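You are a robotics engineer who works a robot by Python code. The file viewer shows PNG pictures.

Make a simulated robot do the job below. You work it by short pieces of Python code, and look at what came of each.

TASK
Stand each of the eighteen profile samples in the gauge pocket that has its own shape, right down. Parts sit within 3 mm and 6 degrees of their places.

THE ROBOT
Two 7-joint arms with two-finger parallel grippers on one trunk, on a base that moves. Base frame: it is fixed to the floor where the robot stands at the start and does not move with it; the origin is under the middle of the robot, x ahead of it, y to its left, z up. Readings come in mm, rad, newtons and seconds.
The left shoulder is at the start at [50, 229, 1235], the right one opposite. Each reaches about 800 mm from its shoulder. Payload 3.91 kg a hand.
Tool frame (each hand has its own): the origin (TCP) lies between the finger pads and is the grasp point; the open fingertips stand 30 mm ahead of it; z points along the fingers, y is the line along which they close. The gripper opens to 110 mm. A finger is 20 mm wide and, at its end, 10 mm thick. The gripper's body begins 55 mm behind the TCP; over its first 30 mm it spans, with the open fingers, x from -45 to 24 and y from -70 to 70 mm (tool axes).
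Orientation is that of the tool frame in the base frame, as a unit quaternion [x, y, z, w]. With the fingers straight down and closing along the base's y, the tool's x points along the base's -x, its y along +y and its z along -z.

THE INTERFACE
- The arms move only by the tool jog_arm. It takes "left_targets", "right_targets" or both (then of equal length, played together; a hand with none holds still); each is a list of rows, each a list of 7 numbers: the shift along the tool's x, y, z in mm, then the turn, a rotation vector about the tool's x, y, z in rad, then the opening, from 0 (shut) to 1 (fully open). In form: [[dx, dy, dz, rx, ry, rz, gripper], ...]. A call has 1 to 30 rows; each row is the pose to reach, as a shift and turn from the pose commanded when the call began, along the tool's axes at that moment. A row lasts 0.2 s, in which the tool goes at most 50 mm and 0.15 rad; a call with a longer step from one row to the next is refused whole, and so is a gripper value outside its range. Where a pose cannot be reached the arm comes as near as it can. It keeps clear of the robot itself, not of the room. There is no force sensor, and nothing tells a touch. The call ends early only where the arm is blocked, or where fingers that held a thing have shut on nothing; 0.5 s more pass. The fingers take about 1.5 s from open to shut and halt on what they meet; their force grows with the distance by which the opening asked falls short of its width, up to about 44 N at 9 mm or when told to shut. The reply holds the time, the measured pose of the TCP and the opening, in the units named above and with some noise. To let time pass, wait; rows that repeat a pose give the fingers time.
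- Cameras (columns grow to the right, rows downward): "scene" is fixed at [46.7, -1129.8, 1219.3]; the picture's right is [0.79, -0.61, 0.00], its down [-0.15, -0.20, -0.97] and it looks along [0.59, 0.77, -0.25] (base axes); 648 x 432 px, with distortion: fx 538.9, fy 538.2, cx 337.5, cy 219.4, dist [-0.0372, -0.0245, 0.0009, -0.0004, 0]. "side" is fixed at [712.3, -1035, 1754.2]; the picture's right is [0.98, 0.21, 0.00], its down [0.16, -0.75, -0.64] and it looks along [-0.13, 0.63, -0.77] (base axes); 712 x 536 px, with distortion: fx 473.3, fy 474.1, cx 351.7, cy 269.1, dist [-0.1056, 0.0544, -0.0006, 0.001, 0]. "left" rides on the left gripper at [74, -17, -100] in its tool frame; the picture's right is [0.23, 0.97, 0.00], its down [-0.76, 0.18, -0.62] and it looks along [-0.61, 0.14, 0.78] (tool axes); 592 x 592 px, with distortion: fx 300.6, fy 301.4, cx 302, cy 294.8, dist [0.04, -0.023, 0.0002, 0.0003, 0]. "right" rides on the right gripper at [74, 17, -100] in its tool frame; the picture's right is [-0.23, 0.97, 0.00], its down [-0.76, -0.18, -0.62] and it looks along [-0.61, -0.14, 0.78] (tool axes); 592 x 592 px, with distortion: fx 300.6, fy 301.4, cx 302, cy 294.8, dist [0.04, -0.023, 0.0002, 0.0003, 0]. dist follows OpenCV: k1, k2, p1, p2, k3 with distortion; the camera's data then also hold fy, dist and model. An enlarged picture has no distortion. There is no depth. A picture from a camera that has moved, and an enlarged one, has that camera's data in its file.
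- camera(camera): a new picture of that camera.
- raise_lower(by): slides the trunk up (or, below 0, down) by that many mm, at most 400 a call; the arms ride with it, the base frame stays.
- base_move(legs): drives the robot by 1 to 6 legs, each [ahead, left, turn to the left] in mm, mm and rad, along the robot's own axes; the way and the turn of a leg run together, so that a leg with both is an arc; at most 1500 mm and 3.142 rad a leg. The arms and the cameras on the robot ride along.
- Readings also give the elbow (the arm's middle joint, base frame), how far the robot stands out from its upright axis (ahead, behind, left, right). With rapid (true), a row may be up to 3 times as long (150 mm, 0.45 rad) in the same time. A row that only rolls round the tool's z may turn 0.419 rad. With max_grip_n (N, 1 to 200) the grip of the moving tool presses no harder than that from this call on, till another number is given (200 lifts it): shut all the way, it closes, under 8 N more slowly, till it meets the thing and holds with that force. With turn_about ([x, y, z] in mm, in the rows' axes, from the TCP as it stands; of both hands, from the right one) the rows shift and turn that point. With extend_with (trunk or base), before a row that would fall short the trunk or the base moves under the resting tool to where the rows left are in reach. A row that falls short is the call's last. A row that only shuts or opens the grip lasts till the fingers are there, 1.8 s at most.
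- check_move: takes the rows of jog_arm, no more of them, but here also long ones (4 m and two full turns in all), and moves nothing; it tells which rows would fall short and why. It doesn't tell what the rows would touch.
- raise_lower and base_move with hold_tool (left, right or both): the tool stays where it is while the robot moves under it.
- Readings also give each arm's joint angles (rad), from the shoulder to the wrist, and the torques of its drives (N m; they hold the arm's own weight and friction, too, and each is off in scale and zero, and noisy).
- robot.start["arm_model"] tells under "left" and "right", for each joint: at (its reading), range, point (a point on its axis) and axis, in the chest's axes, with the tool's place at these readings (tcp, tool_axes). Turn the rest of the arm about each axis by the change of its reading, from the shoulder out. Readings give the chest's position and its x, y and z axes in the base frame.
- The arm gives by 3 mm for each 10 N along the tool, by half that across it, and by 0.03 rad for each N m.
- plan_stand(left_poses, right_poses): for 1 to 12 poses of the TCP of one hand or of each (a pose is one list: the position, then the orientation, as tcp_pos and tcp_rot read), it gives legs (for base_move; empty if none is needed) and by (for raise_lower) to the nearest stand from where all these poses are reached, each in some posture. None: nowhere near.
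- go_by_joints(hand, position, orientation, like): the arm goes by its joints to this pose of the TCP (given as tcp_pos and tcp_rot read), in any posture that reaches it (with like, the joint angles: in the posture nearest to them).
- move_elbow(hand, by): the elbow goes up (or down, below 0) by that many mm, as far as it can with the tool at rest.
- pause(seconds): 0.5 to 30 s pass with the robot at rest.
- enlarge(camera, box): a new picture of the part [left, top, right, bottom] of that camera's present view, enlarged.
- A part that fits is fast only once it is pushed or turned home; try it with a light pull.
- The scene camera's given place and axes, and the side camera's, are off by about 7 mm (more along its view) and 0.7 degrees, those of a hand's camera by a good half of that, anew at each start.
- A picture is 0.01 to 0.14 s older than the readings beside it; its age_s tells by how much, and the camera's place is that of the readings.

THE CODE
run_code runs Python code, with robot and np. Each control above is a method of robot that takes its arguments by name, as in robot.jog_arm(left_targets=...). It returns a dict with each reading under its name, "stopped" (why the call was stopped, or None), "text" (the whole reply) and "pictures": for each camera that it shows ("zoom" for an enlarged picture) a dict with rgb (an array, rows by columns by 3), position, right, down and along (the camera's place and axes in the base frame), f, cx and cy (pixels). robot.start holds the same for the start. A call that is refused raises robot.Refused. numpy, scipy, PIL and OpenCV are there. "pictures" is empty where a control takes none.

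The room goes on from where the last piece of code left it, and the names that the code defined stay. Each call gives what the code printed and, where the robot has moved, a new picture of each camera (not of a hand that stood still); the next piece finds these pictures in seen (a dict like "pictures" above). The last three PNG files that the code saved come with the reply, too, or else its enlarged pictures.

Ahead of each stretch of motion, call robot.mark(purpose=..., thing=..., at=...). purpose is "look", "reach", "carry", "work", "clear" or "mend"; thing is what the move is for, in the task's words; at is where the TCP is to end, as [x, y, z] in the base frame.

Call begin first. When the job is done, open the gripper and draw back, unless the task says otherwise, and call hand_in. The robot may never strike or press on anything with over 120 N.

Request:
begin()

```text
The code runs in /workdir/runs/start0.
t: 0.0
left_tcp_pos: [352.4, -10.2, 1174.4]
left_tcp_rot: [-0.001, 1.0, 0.0, -0.001]
left_finger_gap: 109.9
left_joint angles: [1.939, 0.258, -1.531, 1.815, -1.194, 1.613, -1.569]
left_joint torques: [12.79, 0.45, 4.78, -1.17, -0.04, 0.03, 0.01]
left_elbow: [335.7, 288.5, 1348.5]
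right_tcp_pos: [164.1, -571.2, 1141.9]
right_tcp_rot: [0.001, 1.0, 0.0, 0.001]
right_finger_gap: 110.0
right_joint angles: [1.749, 0.267, 1.323, 1.96, 1.335, 1.688, 0.88]
right_joint torques: [7.0, -0.36, -7.48, -0.96, 0.21, -0.11, -0.09]
right_elbow: [335.0, -331.6, 1290.5]
trunk travel left (down, up): [-455.0, 48.0]
robot x, y, heading: [-3.4, -2.0, 0.002]
stands out: [407.0, 295.0, 338.0, 641.0]
chest position: [0.0, -0.9, 1233.4]
chest axes: [[1.0, 0.0, 0.0], [0.0, 1.0, 0.0], [0.0, 0.0, 1.0]]
at 0 s; pictures: scene, right, left, side
```

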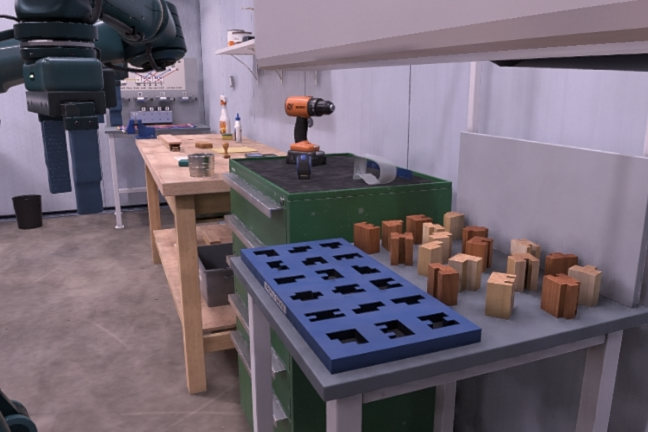

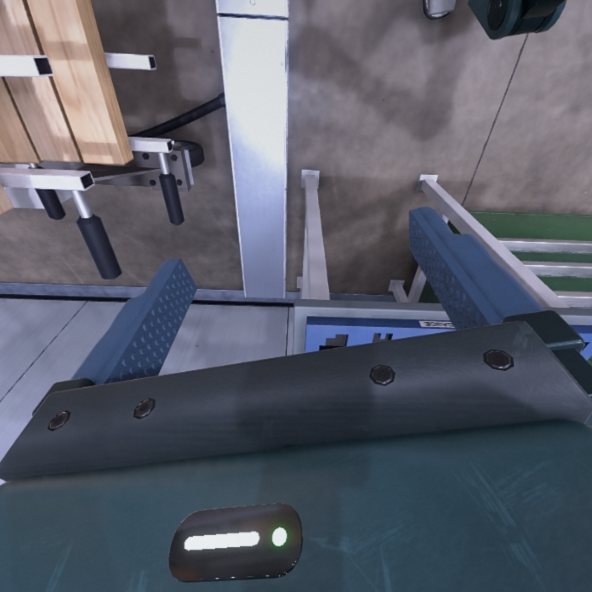

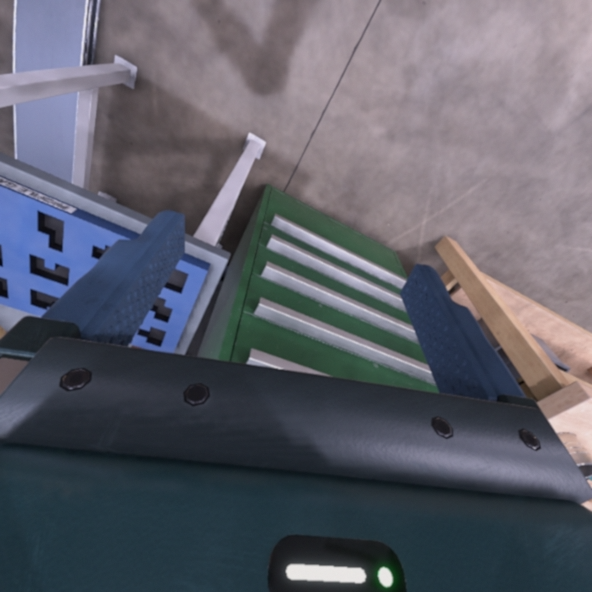

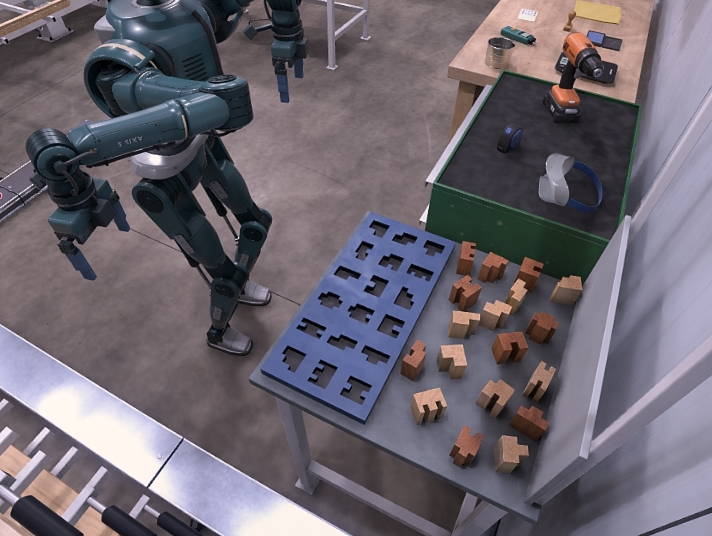

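```python
import cv2, os, pickle
from PIL import Image
print(robot.start.keys())
for k,p in robot.start['pictures'].items():
    print(k,{a:b for a,b in p.items() if a!='rgb'})
print(robot.start['arm_model'])
def save(im,name):
    Image.fromarray(np.asarray(im).astype(np.uint8)).save(name)
z1=robot.enlarge(camera='side',box=[245,200,475,430]); 
print(z1['text'])
z1=z1['pictures']['zoom']; print({a:b for a,b in z1.items() if a!='rgb'}, z1['rgb'].shape)
z2=robot.enlarge(camera='side',box=[370,230,620,480])['pictures']['zoom']
save(z1['rgb'],'z1.png');save(z2['rgb'],'z2.png')
```

```text
dict_keys(['stopped', 'text', 't', 'left_tcp_pos', 'left_tcp_rot', 'left_finger_gap', 'left_joint angles', 'left_joint torques', 'left_elbow', 'right_tcp_pos', 'right_tcp_rot', 'right_finger_gap', 'right_joint angles', 'right_joint torques', 'right_elbow', 'trunk travel left (down, up)', 'robot x, y, heading', 'stands out', 'chest position', 'chest axes', 'pictures', 'arm_model'])
scene {'position': array([   46.7, -1129.8,  1219.3]), 'right': array([ 0.7915, -0.6112,  0.    ]), 'down': array([-0.1522, -0.1971, -0.9685]), 'along': array([ 0.5919,  0.7666, -0.249 ]), 'f': 538.9, 'cx': 337.5, 'cy': 219.4, 'fy': 538.2, 'dist': array([-0.0372, -0.0245,  0.0009, -0.0004,  0.    ]), 'model': 'radial', 'age_s': 0.027}
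right {'position': array([  90.6, -553.7, 1241.7]), 'right': array([ 2.270e-01,  9.739e-01, -7.000e-04]), 'down': array([ 0.7621, -0.1773,  0.6227]), 'along': array([ 0.6063, -0.1419, -0.7825]), 'f': 300.6, 'cx': 302.0, 'cy': 294.8, 'fy': 301.4, 'dist': array([ 0.04  , -0.023 ,  0.0002,  0.0003,  0.    ]), 'model': 'radial', 'age_s': 0.04}
left {'position': array([ 277. ,  -28.7, 1274.5]), 'right': array([-0.2288,  0.9735,  0.    ]), 'down': array([0.7609, 0.1788, 0.6238]), 'along': array([ 0.6072,  0.1427, -0.7816]), 'f': 300.6, 'cx': 302.0, 'cy': 294.8, 'fy': 301.4, 'dist': array([ 0.04  , -0.023 ,  0.0002,  0.0003,  0.    ]), 'model': 'radial', 'age_s': 0.037}
side {'position': array([  712.3, -1035. ,  1754.2]), 'right': array([0.9779, 0.2091, 0.    ]), 'down': array([ 0.1607, -0.7513, -0.6401]), 'along': array([-0.1339,  0.6259, -0.7683]), 'f': 473.3, 'cx': 351.7, 'cy': 269.1, 'fy': 474.1, 'dist': array([-0.1056,  0.0544, -0.0006,  0.001 ,  0.    ]), 'model': 'radial', 'age_s': 0.027}
{'left': {'at': [1.93819, 0.25901, -1.5303, 1.81567, -1.19346, 1.61199, -1.5687], 'range': [[-1.15192, 2.96706], [-0.40143, 2.56563], [-2.56563, 2.56563], [0.03491, 2.51327], [-2.86234, 2.86234], [-2.00713, 2.00713], [-3.00197, 3.00197]], 'point': [[50.0, 164.6, 0.0], [50.0, 229.0, 0.0], [133.9, 252.8, 32.3], [334.1, 289.1, 110.2], [352.6, 193.5, 121.6], [352.4, -10.4, 130.1], [352.4, -10.4, 75.1]], 'axis': [[0.0, -1.0, 0.0], [-0.3592, 0.0, 0.9332], [-0.9021, -0.2562, -0.3473], [0.3686, -0.0392, -0.9287], [0.0011, 0.9991, -0.0417], [1.0, -0.0011, 0.0002], [-0.0002, 0.0005, 1.0]], 'slides': [False, False, False, False, False, False, False], 'tcp': [352.4, -10.5, -59.9], 'tool_axes': [[-1.0, -0.001, -0.0002], [-0.001, 1.0, -0.0005], [0.0002, -0.0005, -1.0]]}, 'right': {'at': [1.74847, 0.26721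, 1.32348, 1.96, 1.335, 1.68721, 0.8793], 'range': [[-1.15192, 2.96706], [-0.40143, 2.56563], [-2.56563, 2.56563], [0.03491, 2.51327], [-2.86234, 2.86234], [-2.00713, 2.00713], [-3.00197, 3.00197]], 'point': [[50.0, -164.6, 0.0], [50.0, -229.0, 0.0], [138.3, -253.6, 15.9], [338.4, -329.6, 56.8], [292.9, -415.0, 72.6], [163.7, -571.1, 96.3], [163.7, -571.1, 41.3]], 'axis': [[0.0, -1.0, 0.0], [0.1768, 0.0, -0.9842], [0.9493, -0.2641, 0.1705], [0.1078, -0.2361, -0.9657], [-0.6334, -0.765, 0.1163], [0.7703, -0.6377, 0.0], [0.0, -0.0001, -1.0]], 'slides': [False, False, False, False, False, False, False], 'tcp': [163.7, -571.1, -93.7], 'tool_axes': [[-1.0, 0.0, 0.0], [0.0, 1.0, -0.0001], [0.0, -0.0001, -1.0]]}}
2.31 times; it has an f, cx and cy of its own
{'position': array([  712.3, -1035. ,  1754.2]), 'right': array([0.9779, 0.2091, 0.    ]), 'down': array([ 0.1607, -0.7513, -0.6401]), 'along': array([-0.1339,  0.6259, -0.7683]), 'f': 1093.7, 'cx': 336.5, 'cy': 160.7, 'age_s': 0.027} (539, 712, 3)
at 0 s; pictures: z1.png, z2.png
```

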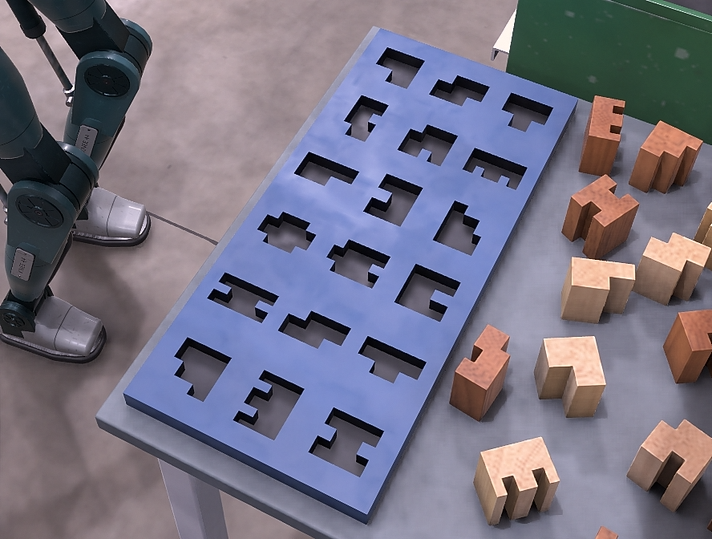

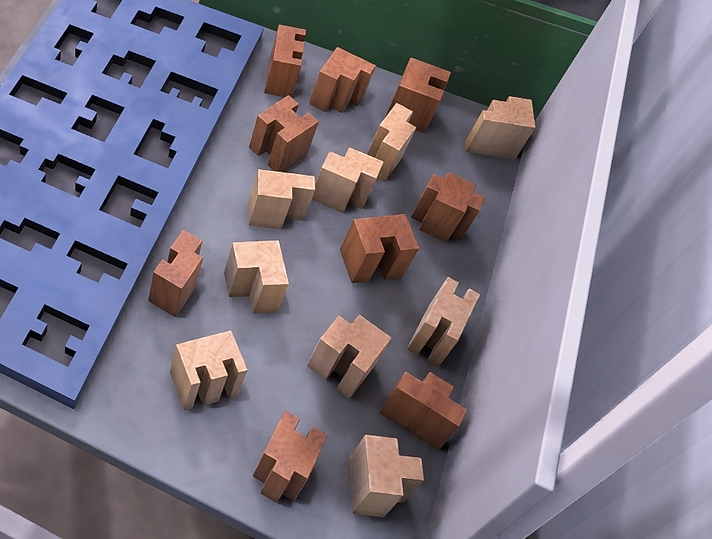

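```python
def zoom(cam,box):
    return robot.enlarge(camera=cam,box=[float(b) for b in box])['pictures']['zoom']
side=robot.start['pictures']['side']; scene=robot.start['pictures']['scene']
tiles={'side':[], 'scene':[]}
for y in range(195,500,75):
    for x in range(235,600,100):
        tiles['side'].append(zoom('side',[x,y,x+118,y+89]))
for y in range(190,400,60):
    for x in range(215,640,92):
        x=min(x,648-108)
        tiles['scene'].append(zoom('scene',[x,y,x+108,min(y+72,432)]))
for k in tiles:
    print(k,len(tiles[k]),[(t['f'],t['cx'],t['cy'],t['rgb'].shape) for t in tiles[k][:6]])
```

```text
Traceback (most recent call last):
  File "code2", line 8, in <module>
    tiles['side'].append(zoom('side',[x,y,x+118,y+89]))
                         ~~~~^^^^^^^^^^^^^^^^^^^^^^^^^
  File "code2", line 3, in zoom
    return robot.enlarge(camera=cam,box=[float(b) for b in box])['pictures']['zoom']
           ~~~~~~~~~~~~~^^^^^^^^^^^^^^^^^^^^^^^^^^^^^^^^^^^^^^^^
Refused: 584.0 is not a number from 0 to 536
at 0 s; pictures: 017_zoom.png, 018_zoom.png, 019_zoom.png
```

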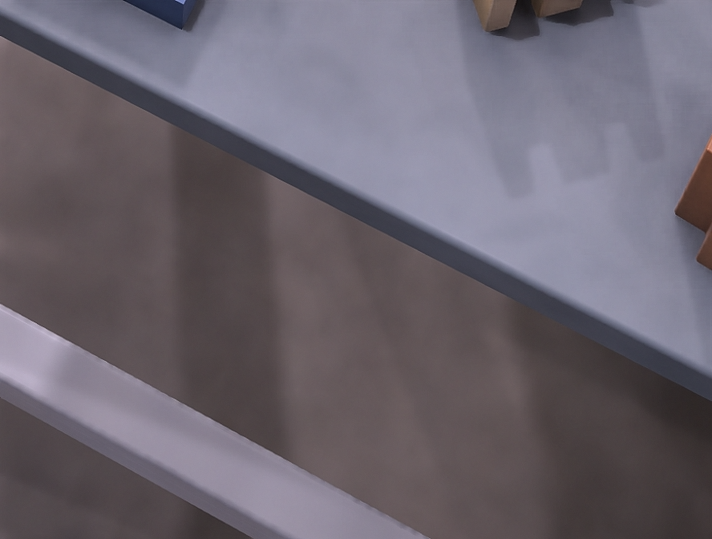

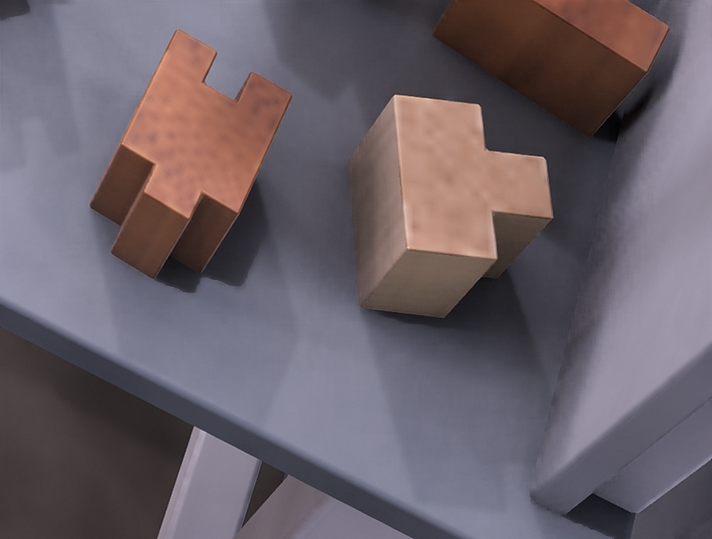

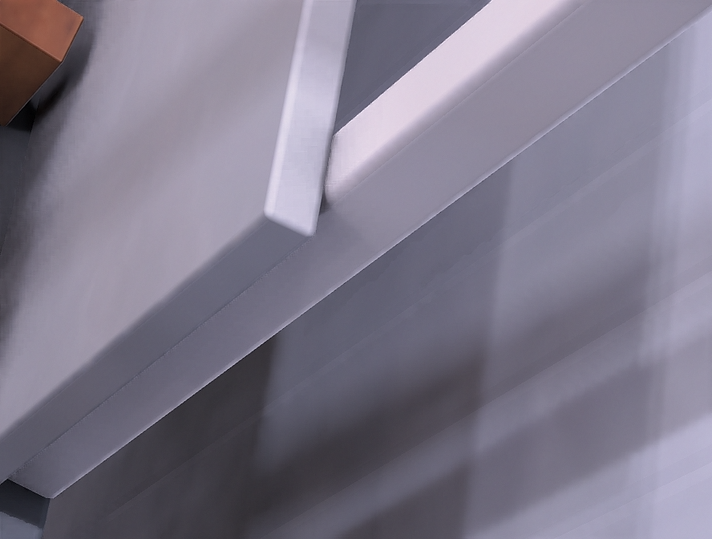

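```python
def mosaic(ts, f=None):
    # all share position/axes; undistorted pinhole
    f=f or np.median([t['f'] for t in ts])
    xs=[];ys=[]
    for t in ts:
        h,w=t['rgb'].shape[:2]
        xs+= [(-t['cx'])/t['f']*f,(w-1-t['cx'])/t['f']*f]; ys+=[(-t['cy'])/t['f']*f,(h-1-t['cy'])/t['f']*f]
    x0,y0=np.floor(min(xs)),np.floor(min(ys)); W=int(max(xs)-x0)+1;H=int(max(ys)-y0)+1
    acc=np.zeros((H,W,3),np.float32);wt=np.zeros((H,W),np.float32)
    for t in ts:
        h,w=t['rgb'].shape[:2]; s=f/t['f']
        M=np.array([[s,0,-t['cx']*s-x0],[0,s,-t['cy']*s-y0]])
        ww=np.minimum(np.minimum(np.arange(w),np.arange(w)[::-1])[None,:],np.minimum(np.arange(h),np.arange(h)[::-1])[:,None]).astype(np.float32)
        ww=np.clip(ww-1,0,40)
        wi=cv2.warpAffine(ww,M,(W,H),flags=cv2.INTER_LINEAR)
        im=cv2.warpAffine(t['rgb'].astype(np.float32),M,(W,H),flags=cv2.INTER_CUBIC,borderMode=cv2.BORDER_REPLICATE)
        acc+=im*wi[...,None];wt+=wi
    out={k:ts[0][k] for k in ('position','right','down','along')}
    out.update(rgb=np.clip(acc/np.maximum(wt,1e-6)[...,None],0,255).astype(np.uint8),f=f,cx=-x0,cy=-y0)
    return out
for y in range(185,365,58):
    for x in range(215,640,92):
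        x=min(x,648-108)
        tiles['scene'].append(zoom('scene',[x,y,x+108,min(y+72,432)]))
MS=mosaic(tiles['side']); MC=mosaic(tiles['scene'])
for m in (MS,MC): print(m['rgb'].shape,m['f'],m['cx'],m['cy'])
print([(t['f'],t['cx'],t['cy'],t['rgb'].shape) for t in tiles['side'][:6]])
save(MS['rgb'],'MS.png');save(MC['rgb'],'MC.png')
```

```text
(1918, 2547, 3) 2750.1499999999996 711.0 456.0
(1507, 2626, 3) 3199.7 734.0 216.0
[(2829.7, 704.2, 447.7, (539, 712, 3)), (2838.0, 100.6, 447.7, (539, 712, 3)), (2771.7, -489.2, 445.5, (539, 712, 3)), (2667.8, -1048.0, 441.4, (539, 712, 3)), (2823.6, 704.2, -3.9, (539, 712, 3)), (2833.8, 100.4, -4.2, (539, 712, 3))]
at 0 s; pictures: none, as the robot has not moved
```

View /workdir/runs/start0/MS.png

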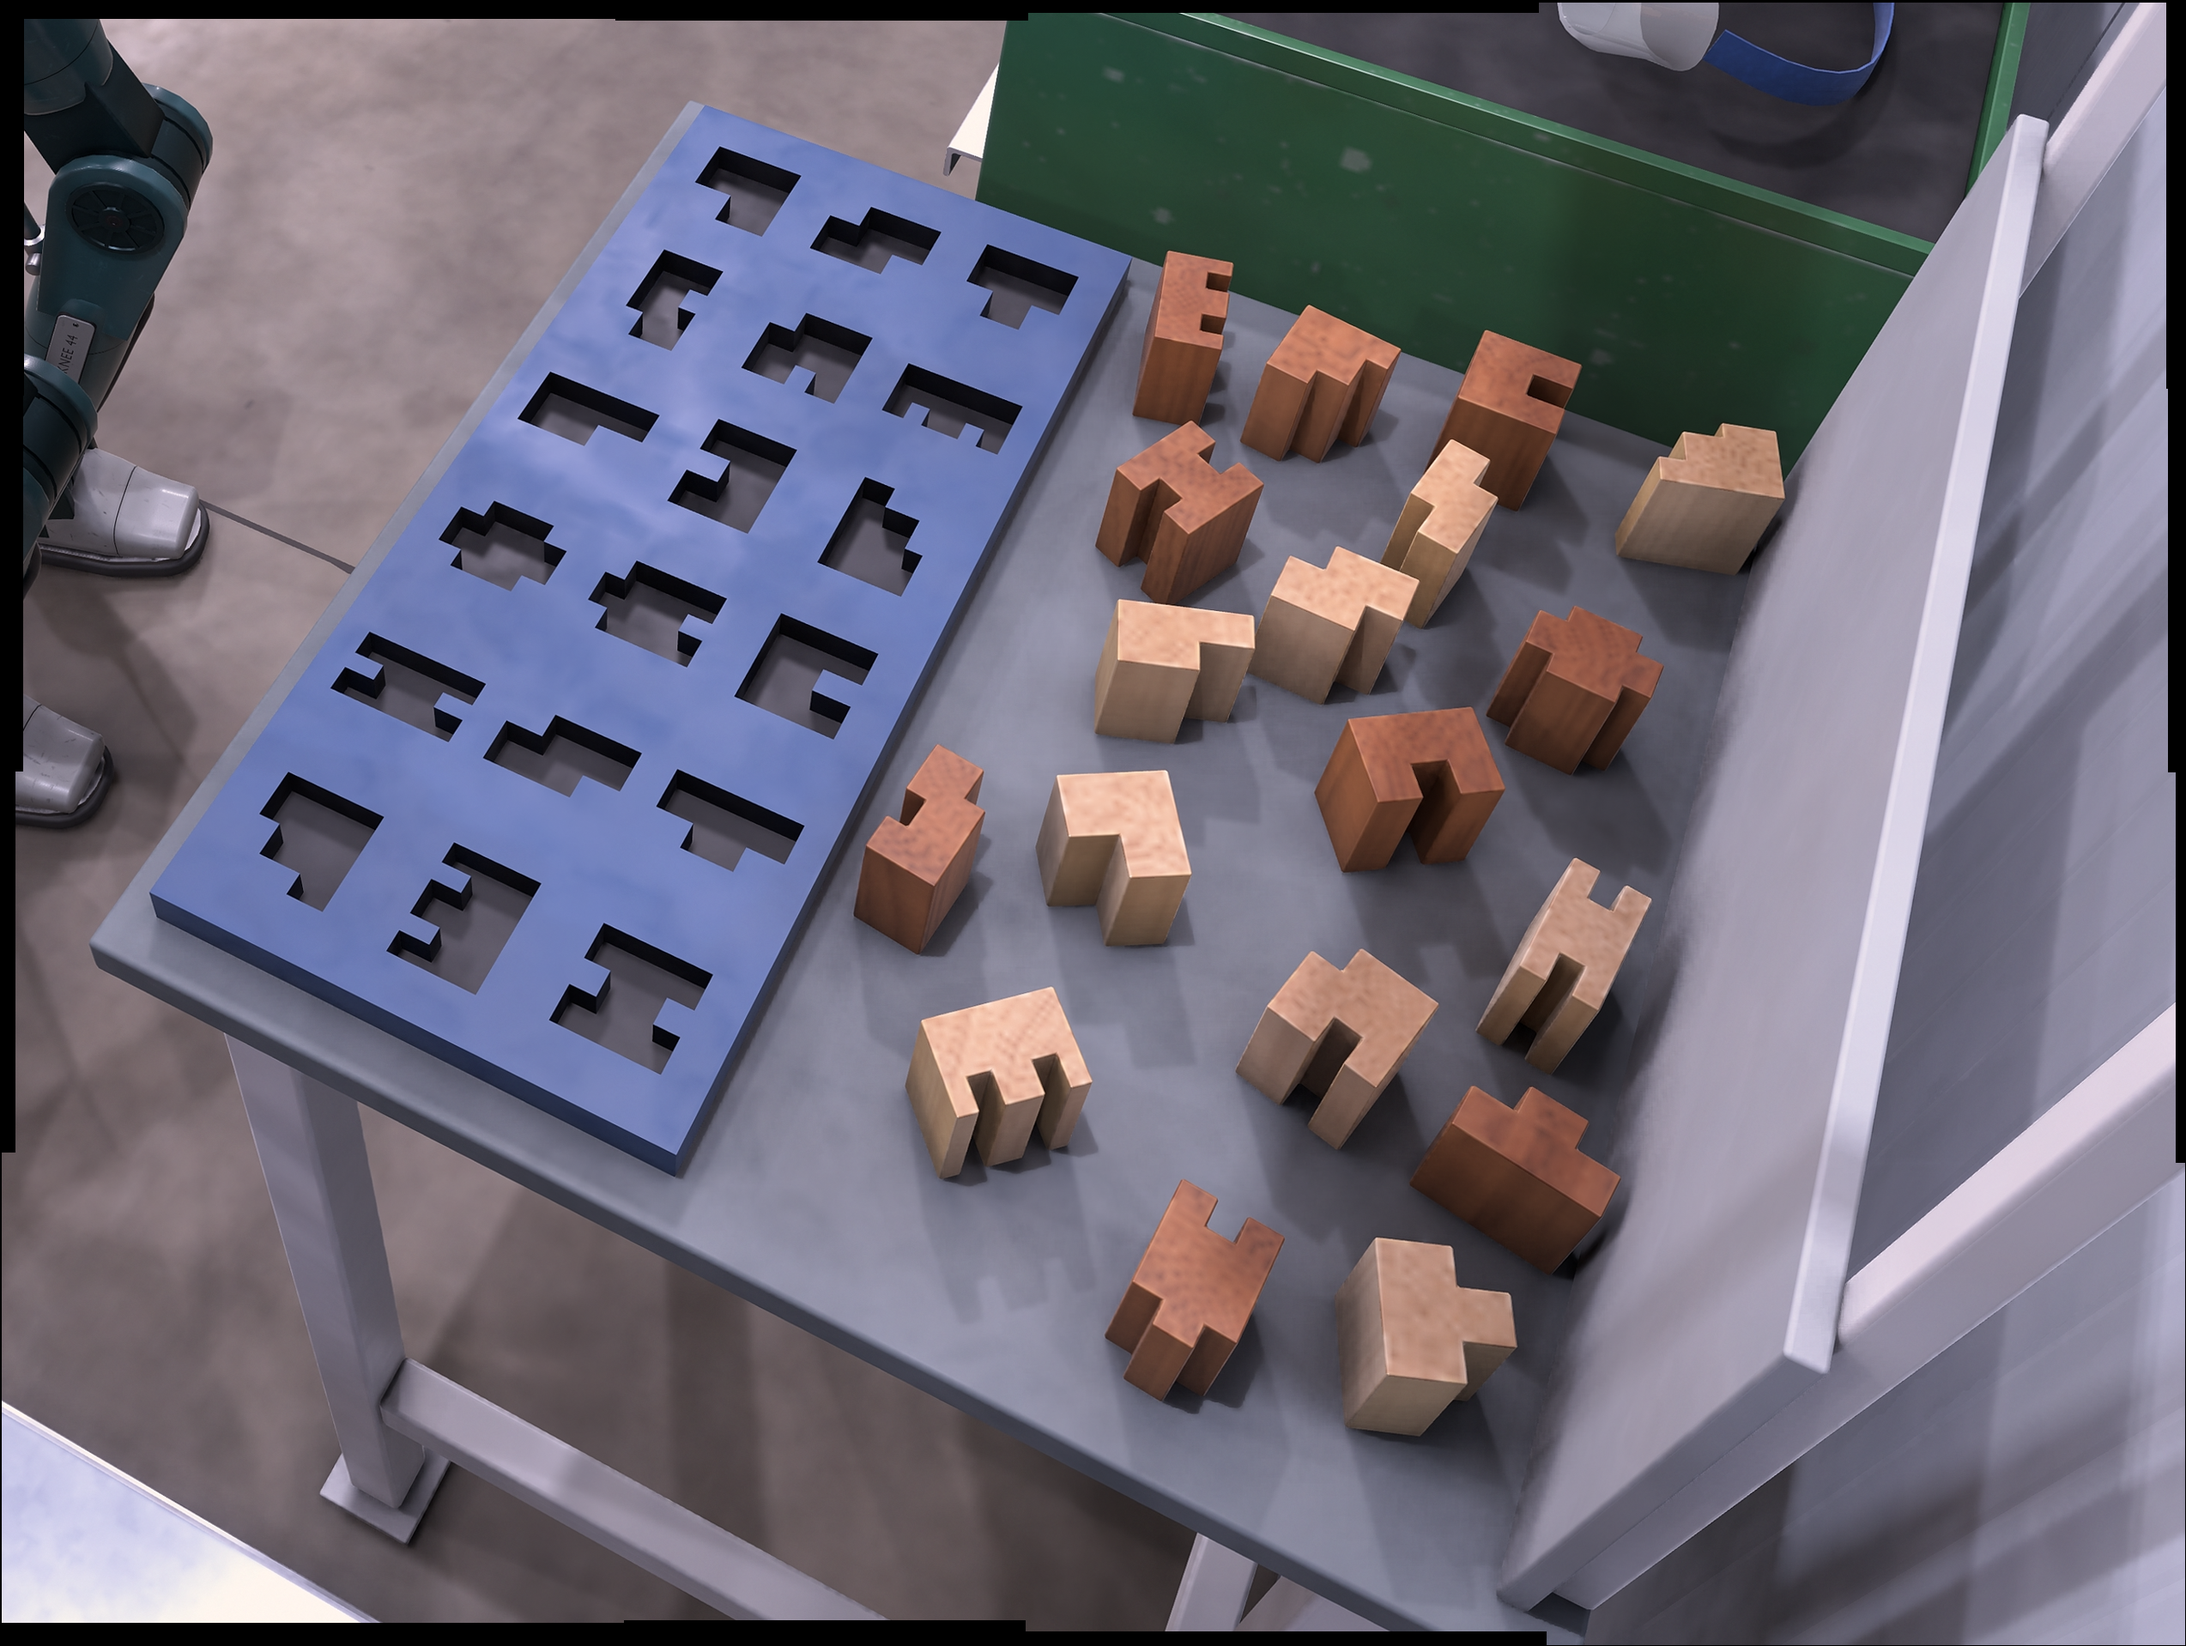

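View /workdir/runs/start0/MC.png

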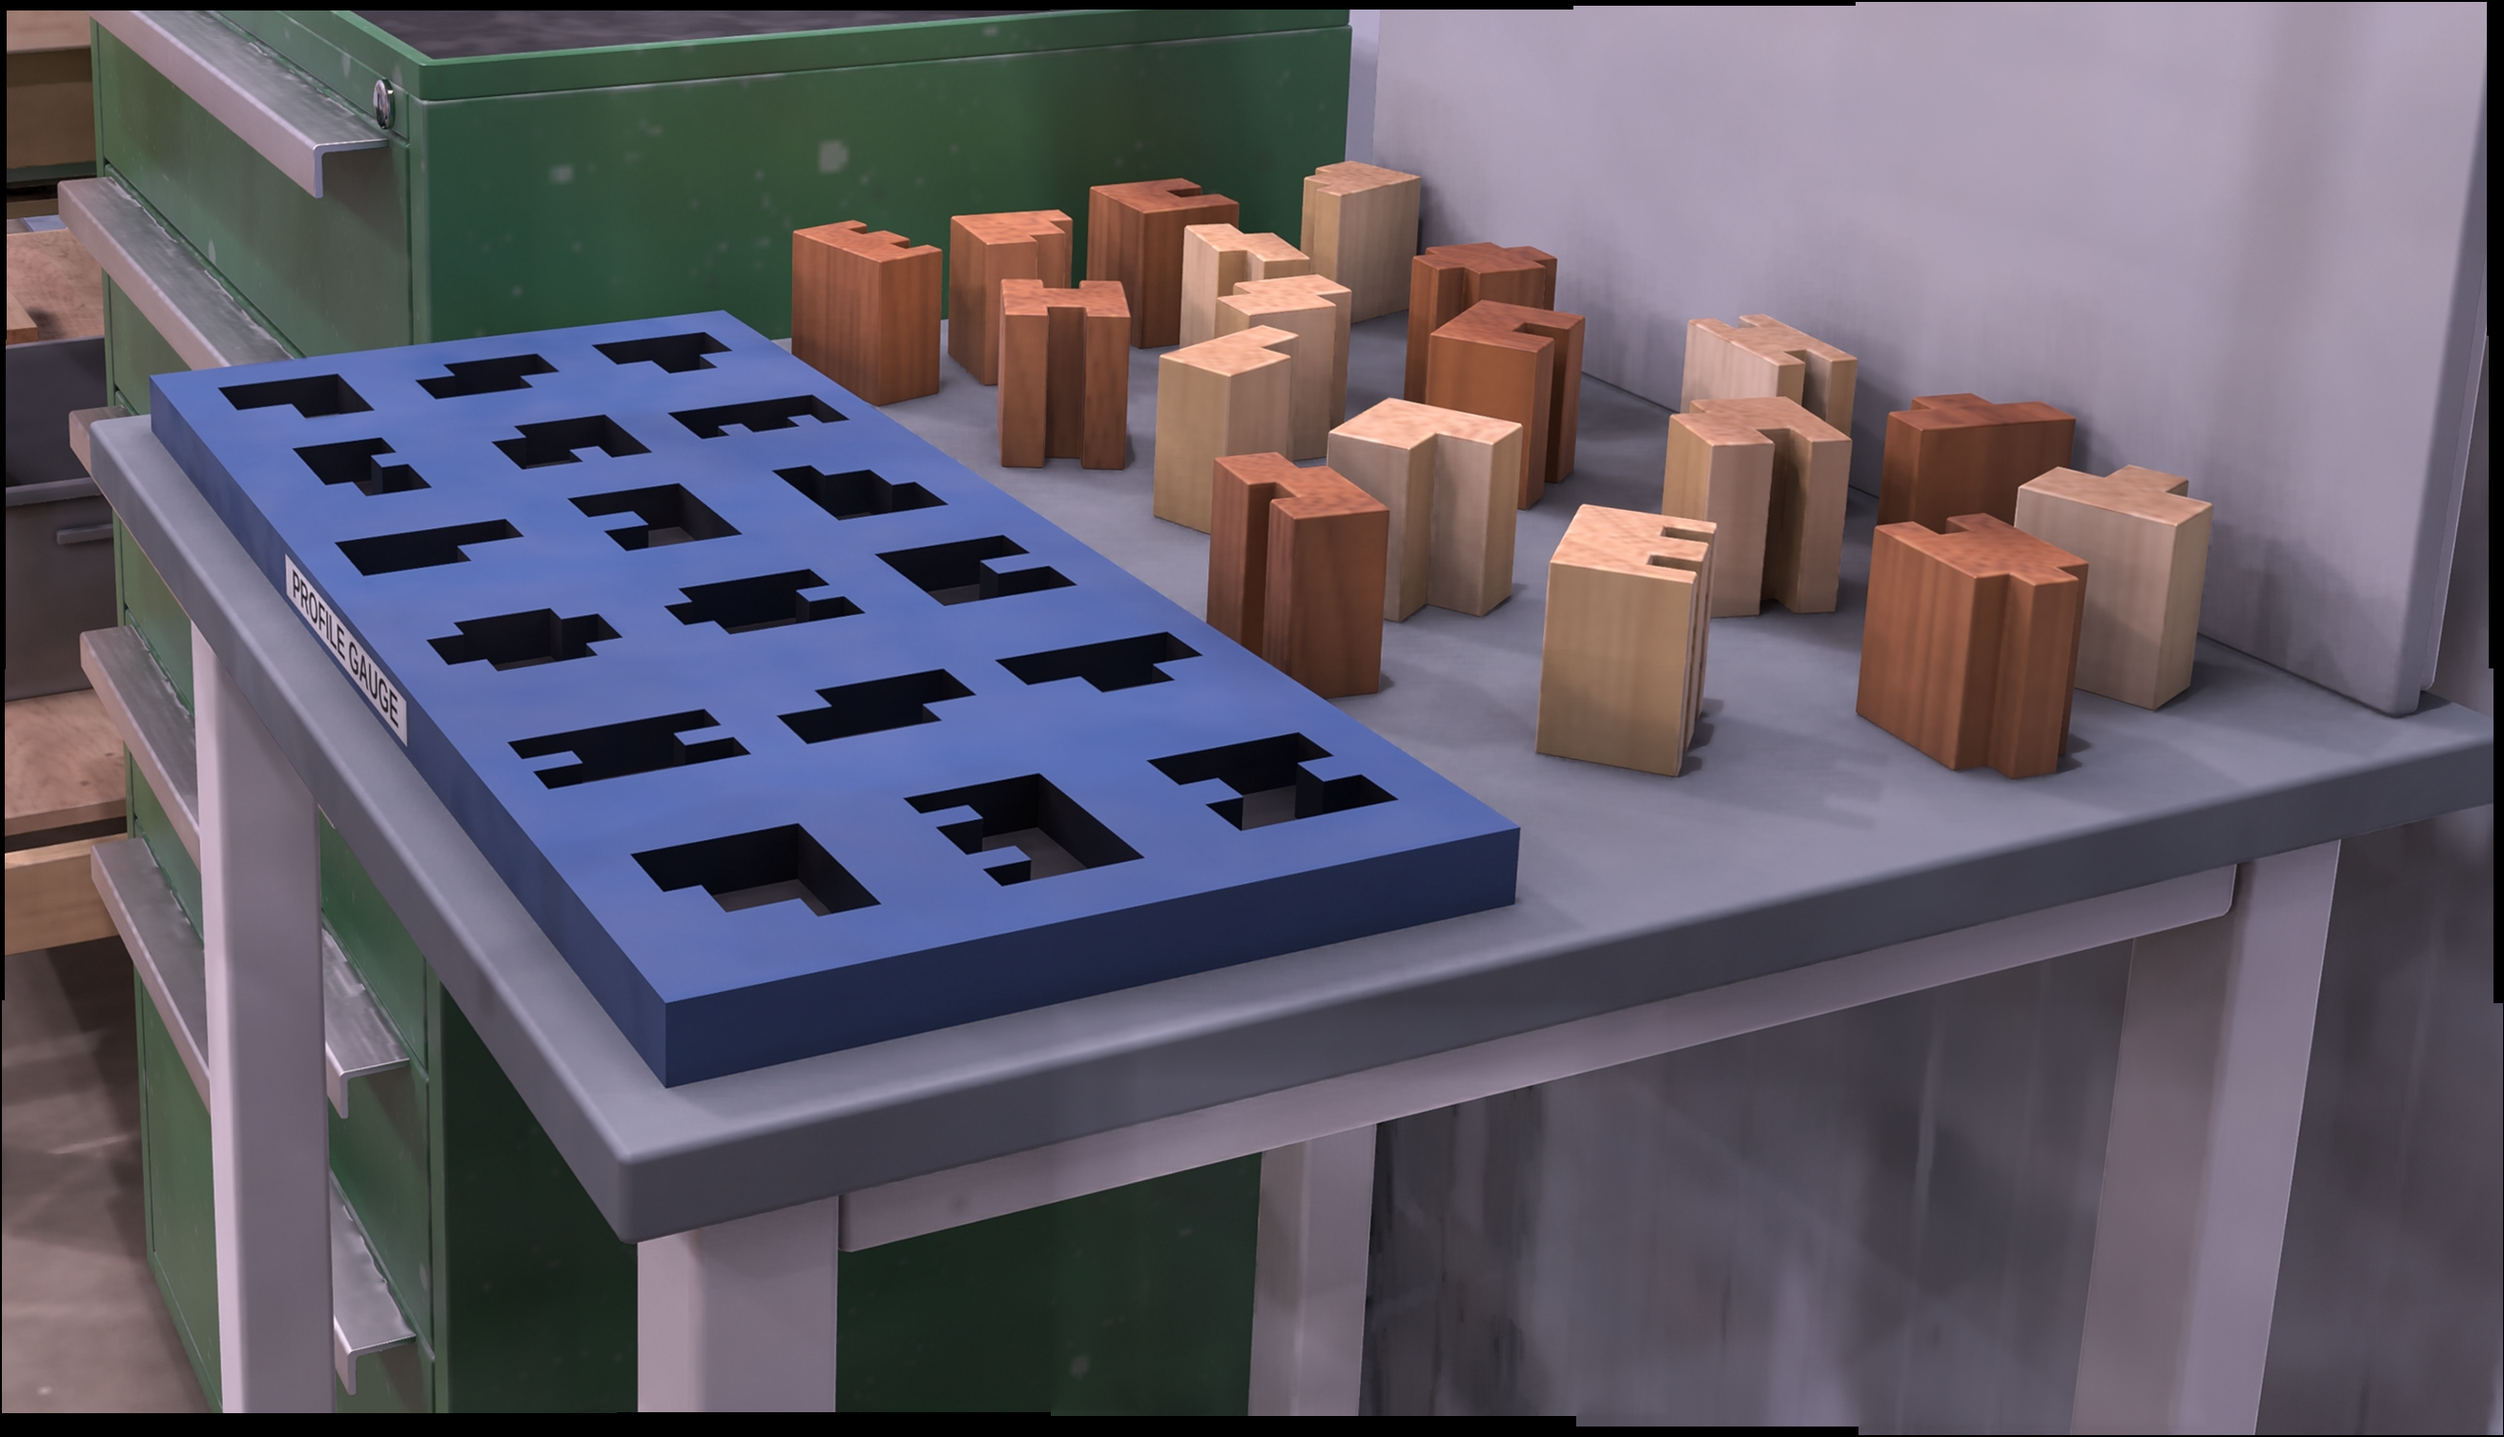

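```python
from scipy.spatial.transform import Rotation as Rot
from scipy.optimize import least_squares
np.set_printoptions(precision=2,suppress=True,linewidth=160)
def camR(c):
    M=np.array([c['right'],c['down'],c['along']],float).T
    u,s,vt=np.linalg.svd(M); return u@vt
def ray(c,uv):
    uv=np.atleast_2d(np.asarray(uv,float))
    fy=c.get('fy',c['f'])
    if c.get('dist') is not None and 'dist' in c:
        K=np.array([[c['f'],0,c['cx']],[0,fy,c['cy']],[0,0,1]])
        n=cv2.undistortPoints(uv.reshape(-1,1,2),K,np.asarray(c['dist'],float)).reshape(-1,2)
    else: n=np.c_[(uv[:,0]-c['cx'])/c['f'],(uv[:,1]-c['cy'])/fy]
    d=np.c_[n,np.ones(len(n))]@camR(c).T
    return d/np.linalg.norm(d,axis=1)[:,None]
def proj(c,P):
    P=np.asarray(P,float); sh=P.shape[:-1]
    q=(P.reshape(-1,3)-c['position'])@camR(c)
    x=q[:,0]/q[:,2];y=q[:,1]/q[:,2]
    if 'dist' in c:
        k1,k2,p1,p2,k3=c['dist'];r2=x*x+y*y;g=1+k1*r2+k2*r2*r2
        x,y=x*g+2*p1*x*y+p2*(r2+2*x*x),y*g+p1*(r2+2*y*y)+2*p2*x*y
    return np.c_[x*c['f']+c['cx'],y*c.get('fy',c['f'])+c['cy']].reshape(*sh,2)
def onz(c,uv,z):
    d=ray(c,uv); return c['position']+d*((z-c['position'][2])/d[:,2])[:,None]
def tri(*obs):
    A=np.zeros((3,3));b=np.zeros(3)
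    for c,uv in obs:
        d=ray(c,uv)[0];M=np.eye(3)-np.outer(d,d);A+=M;b+=M@c['position']
    P=np.linalg.solve(A,b)
    return P,[np.linalg.norm(np.cross(P-c['position'],ray(c,uv)[0])) for c,uv in obs]
ks=2547/2212;kc=2626/2538
pairs={'A':((712,107),(152,380)),'B':((1145,261),(734,314)),'C':((686,1170),(1541,838)),'D':((152,904),(674,1017)),'Cb':((684,1191),(1535,915)),'Db':((159,929),(675,1102)),
'E1':((932,1034),(1571,569)),'E2':((1066,999),(1603,511)),'E3':((1105,1094),(1739,531)),'E4':((969,1131),(1716,587)),'Eb':((953,1192),(1701,786)),
'T1':((1392,1253),(2046,493)),'T2':((1403,1391),(2207,531)),'e1':((1182,254),(804,235)),'e2':((1169,341),(892,265)),'st':((1805,504),(1439,179)),
'board':((1516,1612),(2430,725))}
for k,(a,b) in pairs.items():
    print(k,*tri((MS,np.array(a)*ks),(MC,np.array(b)*kc)))
```

```text
A [ 566.61 -103.45  863.13] [np.float64(3.158757330489413), np.float64(3.1587573304893444)]
B [ 802.38 -165.13  860.61] [np.float64(1.9795107521680275), np.float64(1.9795107521682516)]
C [ 663.49 -681.07  863.8 ] [np.float64(0.5775591028359234), np.float64(0.5775591028359779)]
D [ 428.62 -619.27  866.25] [np.float64(2.000674585421645), np.float64(2.00067458542174)]
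Cb [ 663.2  -680.99  842.17] [np.float64(0.7296656777923436), np.float64(0.7296656777924364)]
Db [ 428.46 -619.67  844.91] [np.float64(2.057951862965828), np.float64(2.057951862965668)]
E1 [ 746.88 -624.06  900.61] [np.float64(0.5337361045690093), np.float64(0.5337361045690532)]
E2 [ 795.49 -598.79  900.04] [np.float64(0.5767135202165465), np.float64(0.5767135202165083)]
E3 [ 813.23 -633.92  899.9 ] [np.float64(0.4745650528882499), np.float64(0.4745650528882024)]
E4 [ 764.97 -659.56  901.71] [np.float64(0.357293810147841), np.float64(0.35729381014773853)]
Eb [ 765.66 -659.28  841.33] [np.float64(0.8436043164810912), np.float64(0.8436043164808393)]
T1 [ 918.66 -671.14  898.88] [np.float64(0.31700788422200676), np.float64(0.31700788422191745)]
T2 [ 922.42 -719.44  899.82] [np.float64(0.43582554019211955), np.float64(0.43582554019183123)]
e1 [ 816.09 -193.35  898.11] [np.float64(2.0840650769996216), np.float64(2.0840650769992144)]
e2 [ 813.24 -251.51  898.41] [np.float64(1.6109361489324152), np.float64(1.6109361489328566)]
st [1099.55 -286.56  896.  ] [np.float64(0.6234016661609306), np.float64(0.6234016661608874)]
board [ 976.15 -766.18  840.21] [np.float64(0.24520593745420474), np.float64(0.24520593745424266)]
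at 0 s; pictures: none, as the robot has not moved
```

```python
a=zoom('scene',[200,0,648,300]); save(a['rgb'],'a.png')
b=zoom('side',[400,0,712,536]); save(b['rgb'],'b.png')
c=zoom('scene',[440,20,648,160]); save(c['rgb'],'c.png')
```

```text
at 0 s; pictures: a.png, b.png, c.png
```

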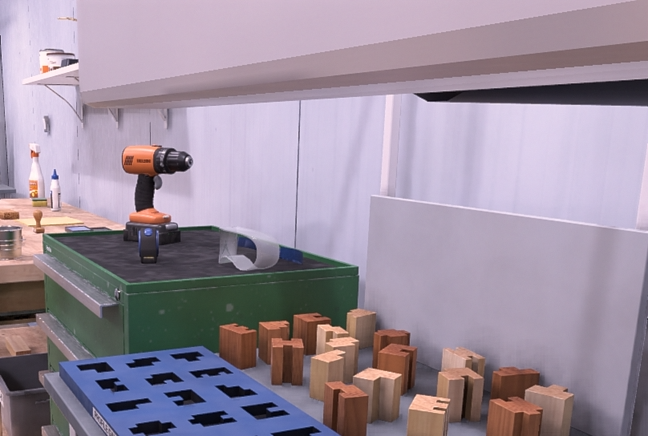

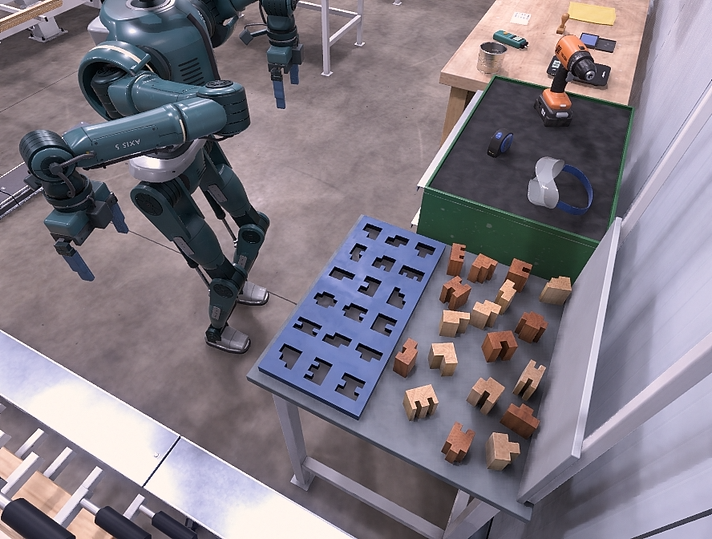

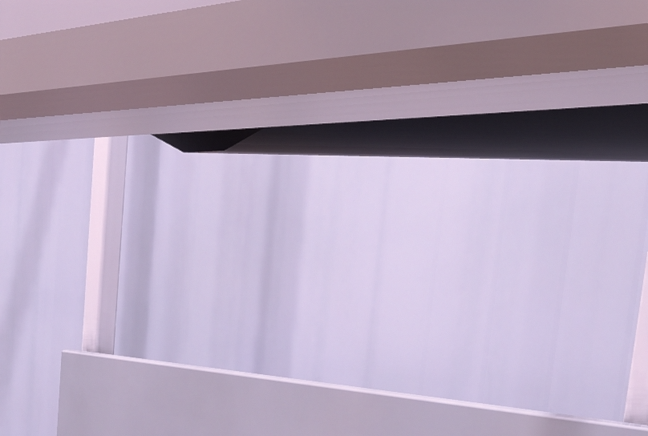

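```python
PK=[[(728,148),(811,178),(772,239),(724,220),(738,198),(704,185)],
[(882,210),(952,235),(933,268),(903,257),(891,277),(820,250),(840,218),(870,229)],
[(999,247),(1091,281),(1071,319),(1043,309),(1030,333),(991,319),(1004,295),(978,285)],
[(672,253),(731,275),(716,299),(698,293),(686,312),(704,318),(681,354),(636,338),(650,315),(634,309)],
[(816,317),(883,342),(844,408),(814,397),(826,377),(807,370),(795,389),(750,372),(779,326),(804,336)],
[(919,368),(1035,411),(1009,460),(987,451),(997,434),(978,427),(968,444),(932,430),(942,413),(923,406),(913,422),(893,414)],
[(557,376),(667,421),(650,448),(606,431),(593,451),(524,424)],
[(727,424),(806,455),(756,540),(676,507),(694,478),(726,491),(740,468),(708,455)],
[(876,483),(905,495),(895,514),(930,528),(916,555),(933,562),(912,604),(828,569)],
[(500,507),(560,532),(550,547),(573,557),(551,592),(528,582),(517,598),(456,571),(466,556),(444,546),(467,513),(489,522)],
[(644,568),(735,606),(721,630),(698,621),(687,639),(711,649),(696,675),(602,635),(615,614),(595,606),(611,581),(631,589)],
[(791,621),(888,662),(872,694),(834,678),(821,700),(860,716),(844,748),(743,705)],
[(374,640),(491,692),(477,715),(449,702),(439,717),(467,730),(454,751),(334,696),(349,675),(376,687),(387,672),(360,660)],
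[(562,724),(649,763),(627,801),(590,785),(577,807),(489,767),(513,729),(549,746)],
[(686,779),(814,836),(794,876),(756,859),(742,882),(688,857),(701,833),(664,816)],
[(292,782),(388,827),(326,922),(290,905),(304,884),(262,864),(283,833),(263,823)],
[(460,853),(547,894),(482,1006),(391,962),(405,940),(433,953),(444,936),(415,922),(436,889),(464,903),(475,886),(447,873)],
[(611,934),(721,986),(703,1022),(676,1009),(661,1038),(688,1051),(669,1087),(555,1032),(576,996),(603,1009),(618,982),(592,969)]]
SM=[[(1182,254),(1248,266),(1246,279),(1222,275),(1220,290),(1244,294),(1241,322),(1216,318),(1214,334),(1239,338),(1236,352),(1169,341)],
[(1325,309),(1418,353),(1404,373),(1381,362),(1362,389),(1333,375),(1323,388),(1283,368)],
[(1503,334),(1600,369),(1590,391),(1552,377),(1543,398),(1584,413),(1574,433),(1477,397)],
[(1743,429),(1797,436),(1805,504),(1679,488),(1678,463),(1707,466),(1704,437),(1744,442)],
[(1206,426),(1229,445),(1211,459),(1235,481),(1254,468),(1278,490),(1202,540),(1178,517),(1196,503),(1172,483),(1153,495),(1129,474)],
[(1469,445),(1508,465),(1494,492),(1516,503),(1473,560),(1433,538),(1451,512),(1427,499)],
[(1353,553),(1436,589),(1420,626),(1382,610),(1370,638),(1286,602),(1304,563),(1340,577)],
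[(1132,607),(1269,623),(1269,656),(1214,649),(1213,678),(1130,667)],
[(1595,613),(1662,643),(1656,658),(1684,671),(1668,707),(1641,695),(1633,712),(1563,680),(1571,660),(1543,648),(1558,617),(1587,629)],
[(1364,729),(1491,716),(1523,798),(1478,803),(1464,768),(1427,772),(1439,807),(1393,812)],
[(1070,785),(1181,780),(1205,884),(1143,887),(1134,844),(1083,846)],
[(950,754),(996,779),(980,812),(997,822),(946,896),(877,853),(898,826),(920,837),(936,810),(915,799)],
[(1594,868),(1619,880),(1605,908),(1630,922),(1645,896),(1671,909),(1617,1022),(1588,1006),(1603,978),(1578,964),(1563,992),(1537,977)],
[(1378,961),(1456,1016),(1394,1102),(1355,1077),(1379,1046),(1351,1028),(1330,1053),(1282,1019),(1327,963),(1359,983)],
[(932,1034),(1066,999),(1105,1094),(1083,1101),(1069,1066),(1043,1073),(1056,1106),(1016,1119),(1003,1084),(978,1090),(990,1125),(969,1131)],
[(1490,1099),(1535,1124),(1550,1100),(1607,1133),(1594,1162),(1640,1191),(1620,1231),(1469,1139)],
[(1198,1193),(1232,1212),(1219,1241),(1250,1259),(1266,1231),(1300,1251),(1253,1358),(1219,1340),(1207,1363),(1166,1340),(1176,1316),(1147,1299)],
[(1392,1253),(1470,1261),(1474,1301),(1529,1308),(1535,1363),(1481,1358),(1484,1400),(1403,1391)]]
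from scipy.ndimage import map_coordinates, gaussian_filter1d
def R2(t): return np.array([[np.cos(t),-np.sin(t)],[np.sin(t),np.cos(t)]])
def corr(c,d):
    o=dict(c);R=Rot.from_rotvec(d[3:6]).as_matrix()@camR(c)
    o['position']=c['position']+d[:3];o['right'],o['down'],o['along']=R.T
    return o
def rectil(xy,th=None):
    e=np.roll(xy,-1,0)-xy;L=np.linalg.norm(e,axis=1)
    if th is None: th=np.angle(np.sum(L**2*np.exp(4j*np.arctan2(e[:,1],e[:,0]))))/4
    q=xy@R2(th);e=np.roll(q,-1,0)-q
    k=np.argmax(L); hor=abs(e[k,0])>abs(e[k,1])
    ax=np.array([ (1 if hor else 0) if (i-k)%2==0 else (0 if hor else 1) for i in range(len(q))]) # coordinate that is constant on edge i
    off=np.array([(q[i,ax[i]]+q[(i+1)%len(q),ax[i]])/2 for i in range(len(q))])
    return th,ax,off
def verts(ax,off):
    n=len(ax);v=np.zeros((n,2));i=np.arange(n)
    v[i,ax]=off; v[i,np.roll(ax,1)]=np.roll(off,1)
    return v
def samp(img,pts):
    sh=pts.shape[:-1];p=pts.reshape(-1,2).astype(np.float32)
    n=len(p);m=(n+999)//1000;pp=np.zeros((m*1000,2),np.float32);pp[:n]=p;pp=pp.reshape(m,1000,2)
    o=cv2.remap(img,pp[...,0],pp[...,1],cv2.INTER_LINEAR,borderMode=cv2.BORDER_REPLICATE)
    return o.reshape(m*1000,-1)[:n].reshape(*sh,-1)
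def fimg(c):
    if 'fl' not in c: c['fl']=c['rgb'].astype(np.float32)
    return c['fl']
def edge_pts(img,a,b,rng=5,seg=10,margin=3,minc=3,sig=0.9):
    L=np.linalg.norm(b-a)
    if L<2*margin+3: return []
    t=(b-a)/L;n=np.array([-t[1],t[0]]);k=max(1,int((L-2*margin)//seg));out=[]
    s=np.arange(-rng-3,rng+3.01,0.25);H,W=img.shape[:2]
    for j in range(k):
        u=margin+(L-2*margin)*(j+np.linspace(0.05,.95,8))/k
        m=a+t*u.mean()
        if not(rng+4<m[0]<W-rng-4 and rng+4<m[1]<H-rng-4): continue
        pr=samp(img,a+u[:,None,None]*t+s[None,:,None]*n).mean(0)
        g=np.linalg.norm(gaussian_filter1d(pr,sig*4,axis=0,order=1),axis=1)*4
        gw=g*np.exp(-0.5*(s/rng)**2);gw[abs(s)>rng]=0
        pk=np.r_[False,(g[1:-1]>=g[:-2])&(g[1:-1]>g[2:]),False];gw[~pk]=0
        i=np.argmax(gw)
        if gw[i]<=0 or g[i]<minc: continue
        d=0.5*(g[i-1]-g[i+1])/(g[i-1]-2*g[i]+g[i+1]-1e-9)
        out.append((*(m+n*(s[i]+d*.25)),g[i],u.mean()/L))
    return out
# pocket corners in side by line fits
def refine_poly(img,uv,rng=4):
    uv=np.array(uv,float)
    for it in range(2):
        ls=[]
        for i in range(len(uv)):
            a,b=uv[i],uv[(i+1)%len(uv)];p=np.array(edge_pts(img,a,b,rng=rng,seg=6))
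            t=(b-a)/np.linalg.norm(b-a)
            if len(p)==0: m=(a+b)/2
            else:
                m=p[:,:2].mean(0)
                if len(p)>=5: t=np.linalg.svd(p[:,:2]-m)[2][0]
            n=np.array([-t[1],t[0]]);ls.append((n,n@m))
        uv=np.array([np.linalg.solve(np.array([ls[i-1][0],ls[i][0]]),[ls[i-1][1],ls[i][1]]) for i in range(len(uv))])
    return uv
gs=refine_poly(fimg(MS),np.array([pairs[k][0] for k in 'ABCD'])*ks)
gc=refine_poly(fimg(MC),np.array([pairs[k][1] for k in 'ABCD'])*kc)
print(gs/ks,gc/kc)
def gcorn(p):
    x,y,th,z,w,l=p
    return np.c_[np.array([[-w,l],[w,l],[w,-l],[-w,-l]])/2@R2(th).T+[x,y],np.full(4,z)]
def res(p):
    G=gcorn(p[12:18])
    return np.r_[((proj(corr(MS,p[:6]),G)-gs)/.5).ravel(),((proj(corr(MC,p[6:12]),G)-gc)/.5).ravel(),p[:3]/5,p[3:6]/.008,p[6:9]/5,p[9:12]/.008]
r=least_squares(res,np.r_[np.zeros(12),615,-392,-.26,863,243,534],x_scale='jac');print(r.x,np.degrees(r.x[[3,4,5,9,10,11,14]]),r.fun)
p0=r.x
```

```text
[[ 713.18  105.66]
 [1145.75  259.09]
 [ 683.84 1168.53]
 [ 150.31  902.36]] [[ 150.47  380.19]
 [ 733.23  313.62]
 [1540.93  837.94]
 [ 674.24 1016.29]]
[   1.46    1.69   -2.15   -0.     -0.01    0.     -1.46   -1.69    2.15    0.     -0.01   -0.    620.57 -395.19   -0.26  868.29  242.66  529.77] [ -0.07  -0.34   0.06   0.12  -0.32  -0.21 -15.03] [-0.1  -0.05  0.1   0.09 -0.03 -0.14  0.04  0.11  0.16 -0.09 -0.17  0.07  0.11 -0.08 -0.1   0.08  0.29  0.34 -0.43 -0.16 -0.74  0.14 -0.29 -0.34  0.43  0.25
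 -0.69 -0.46]
at 0 s; pictures: none, as the robot has not moved
```

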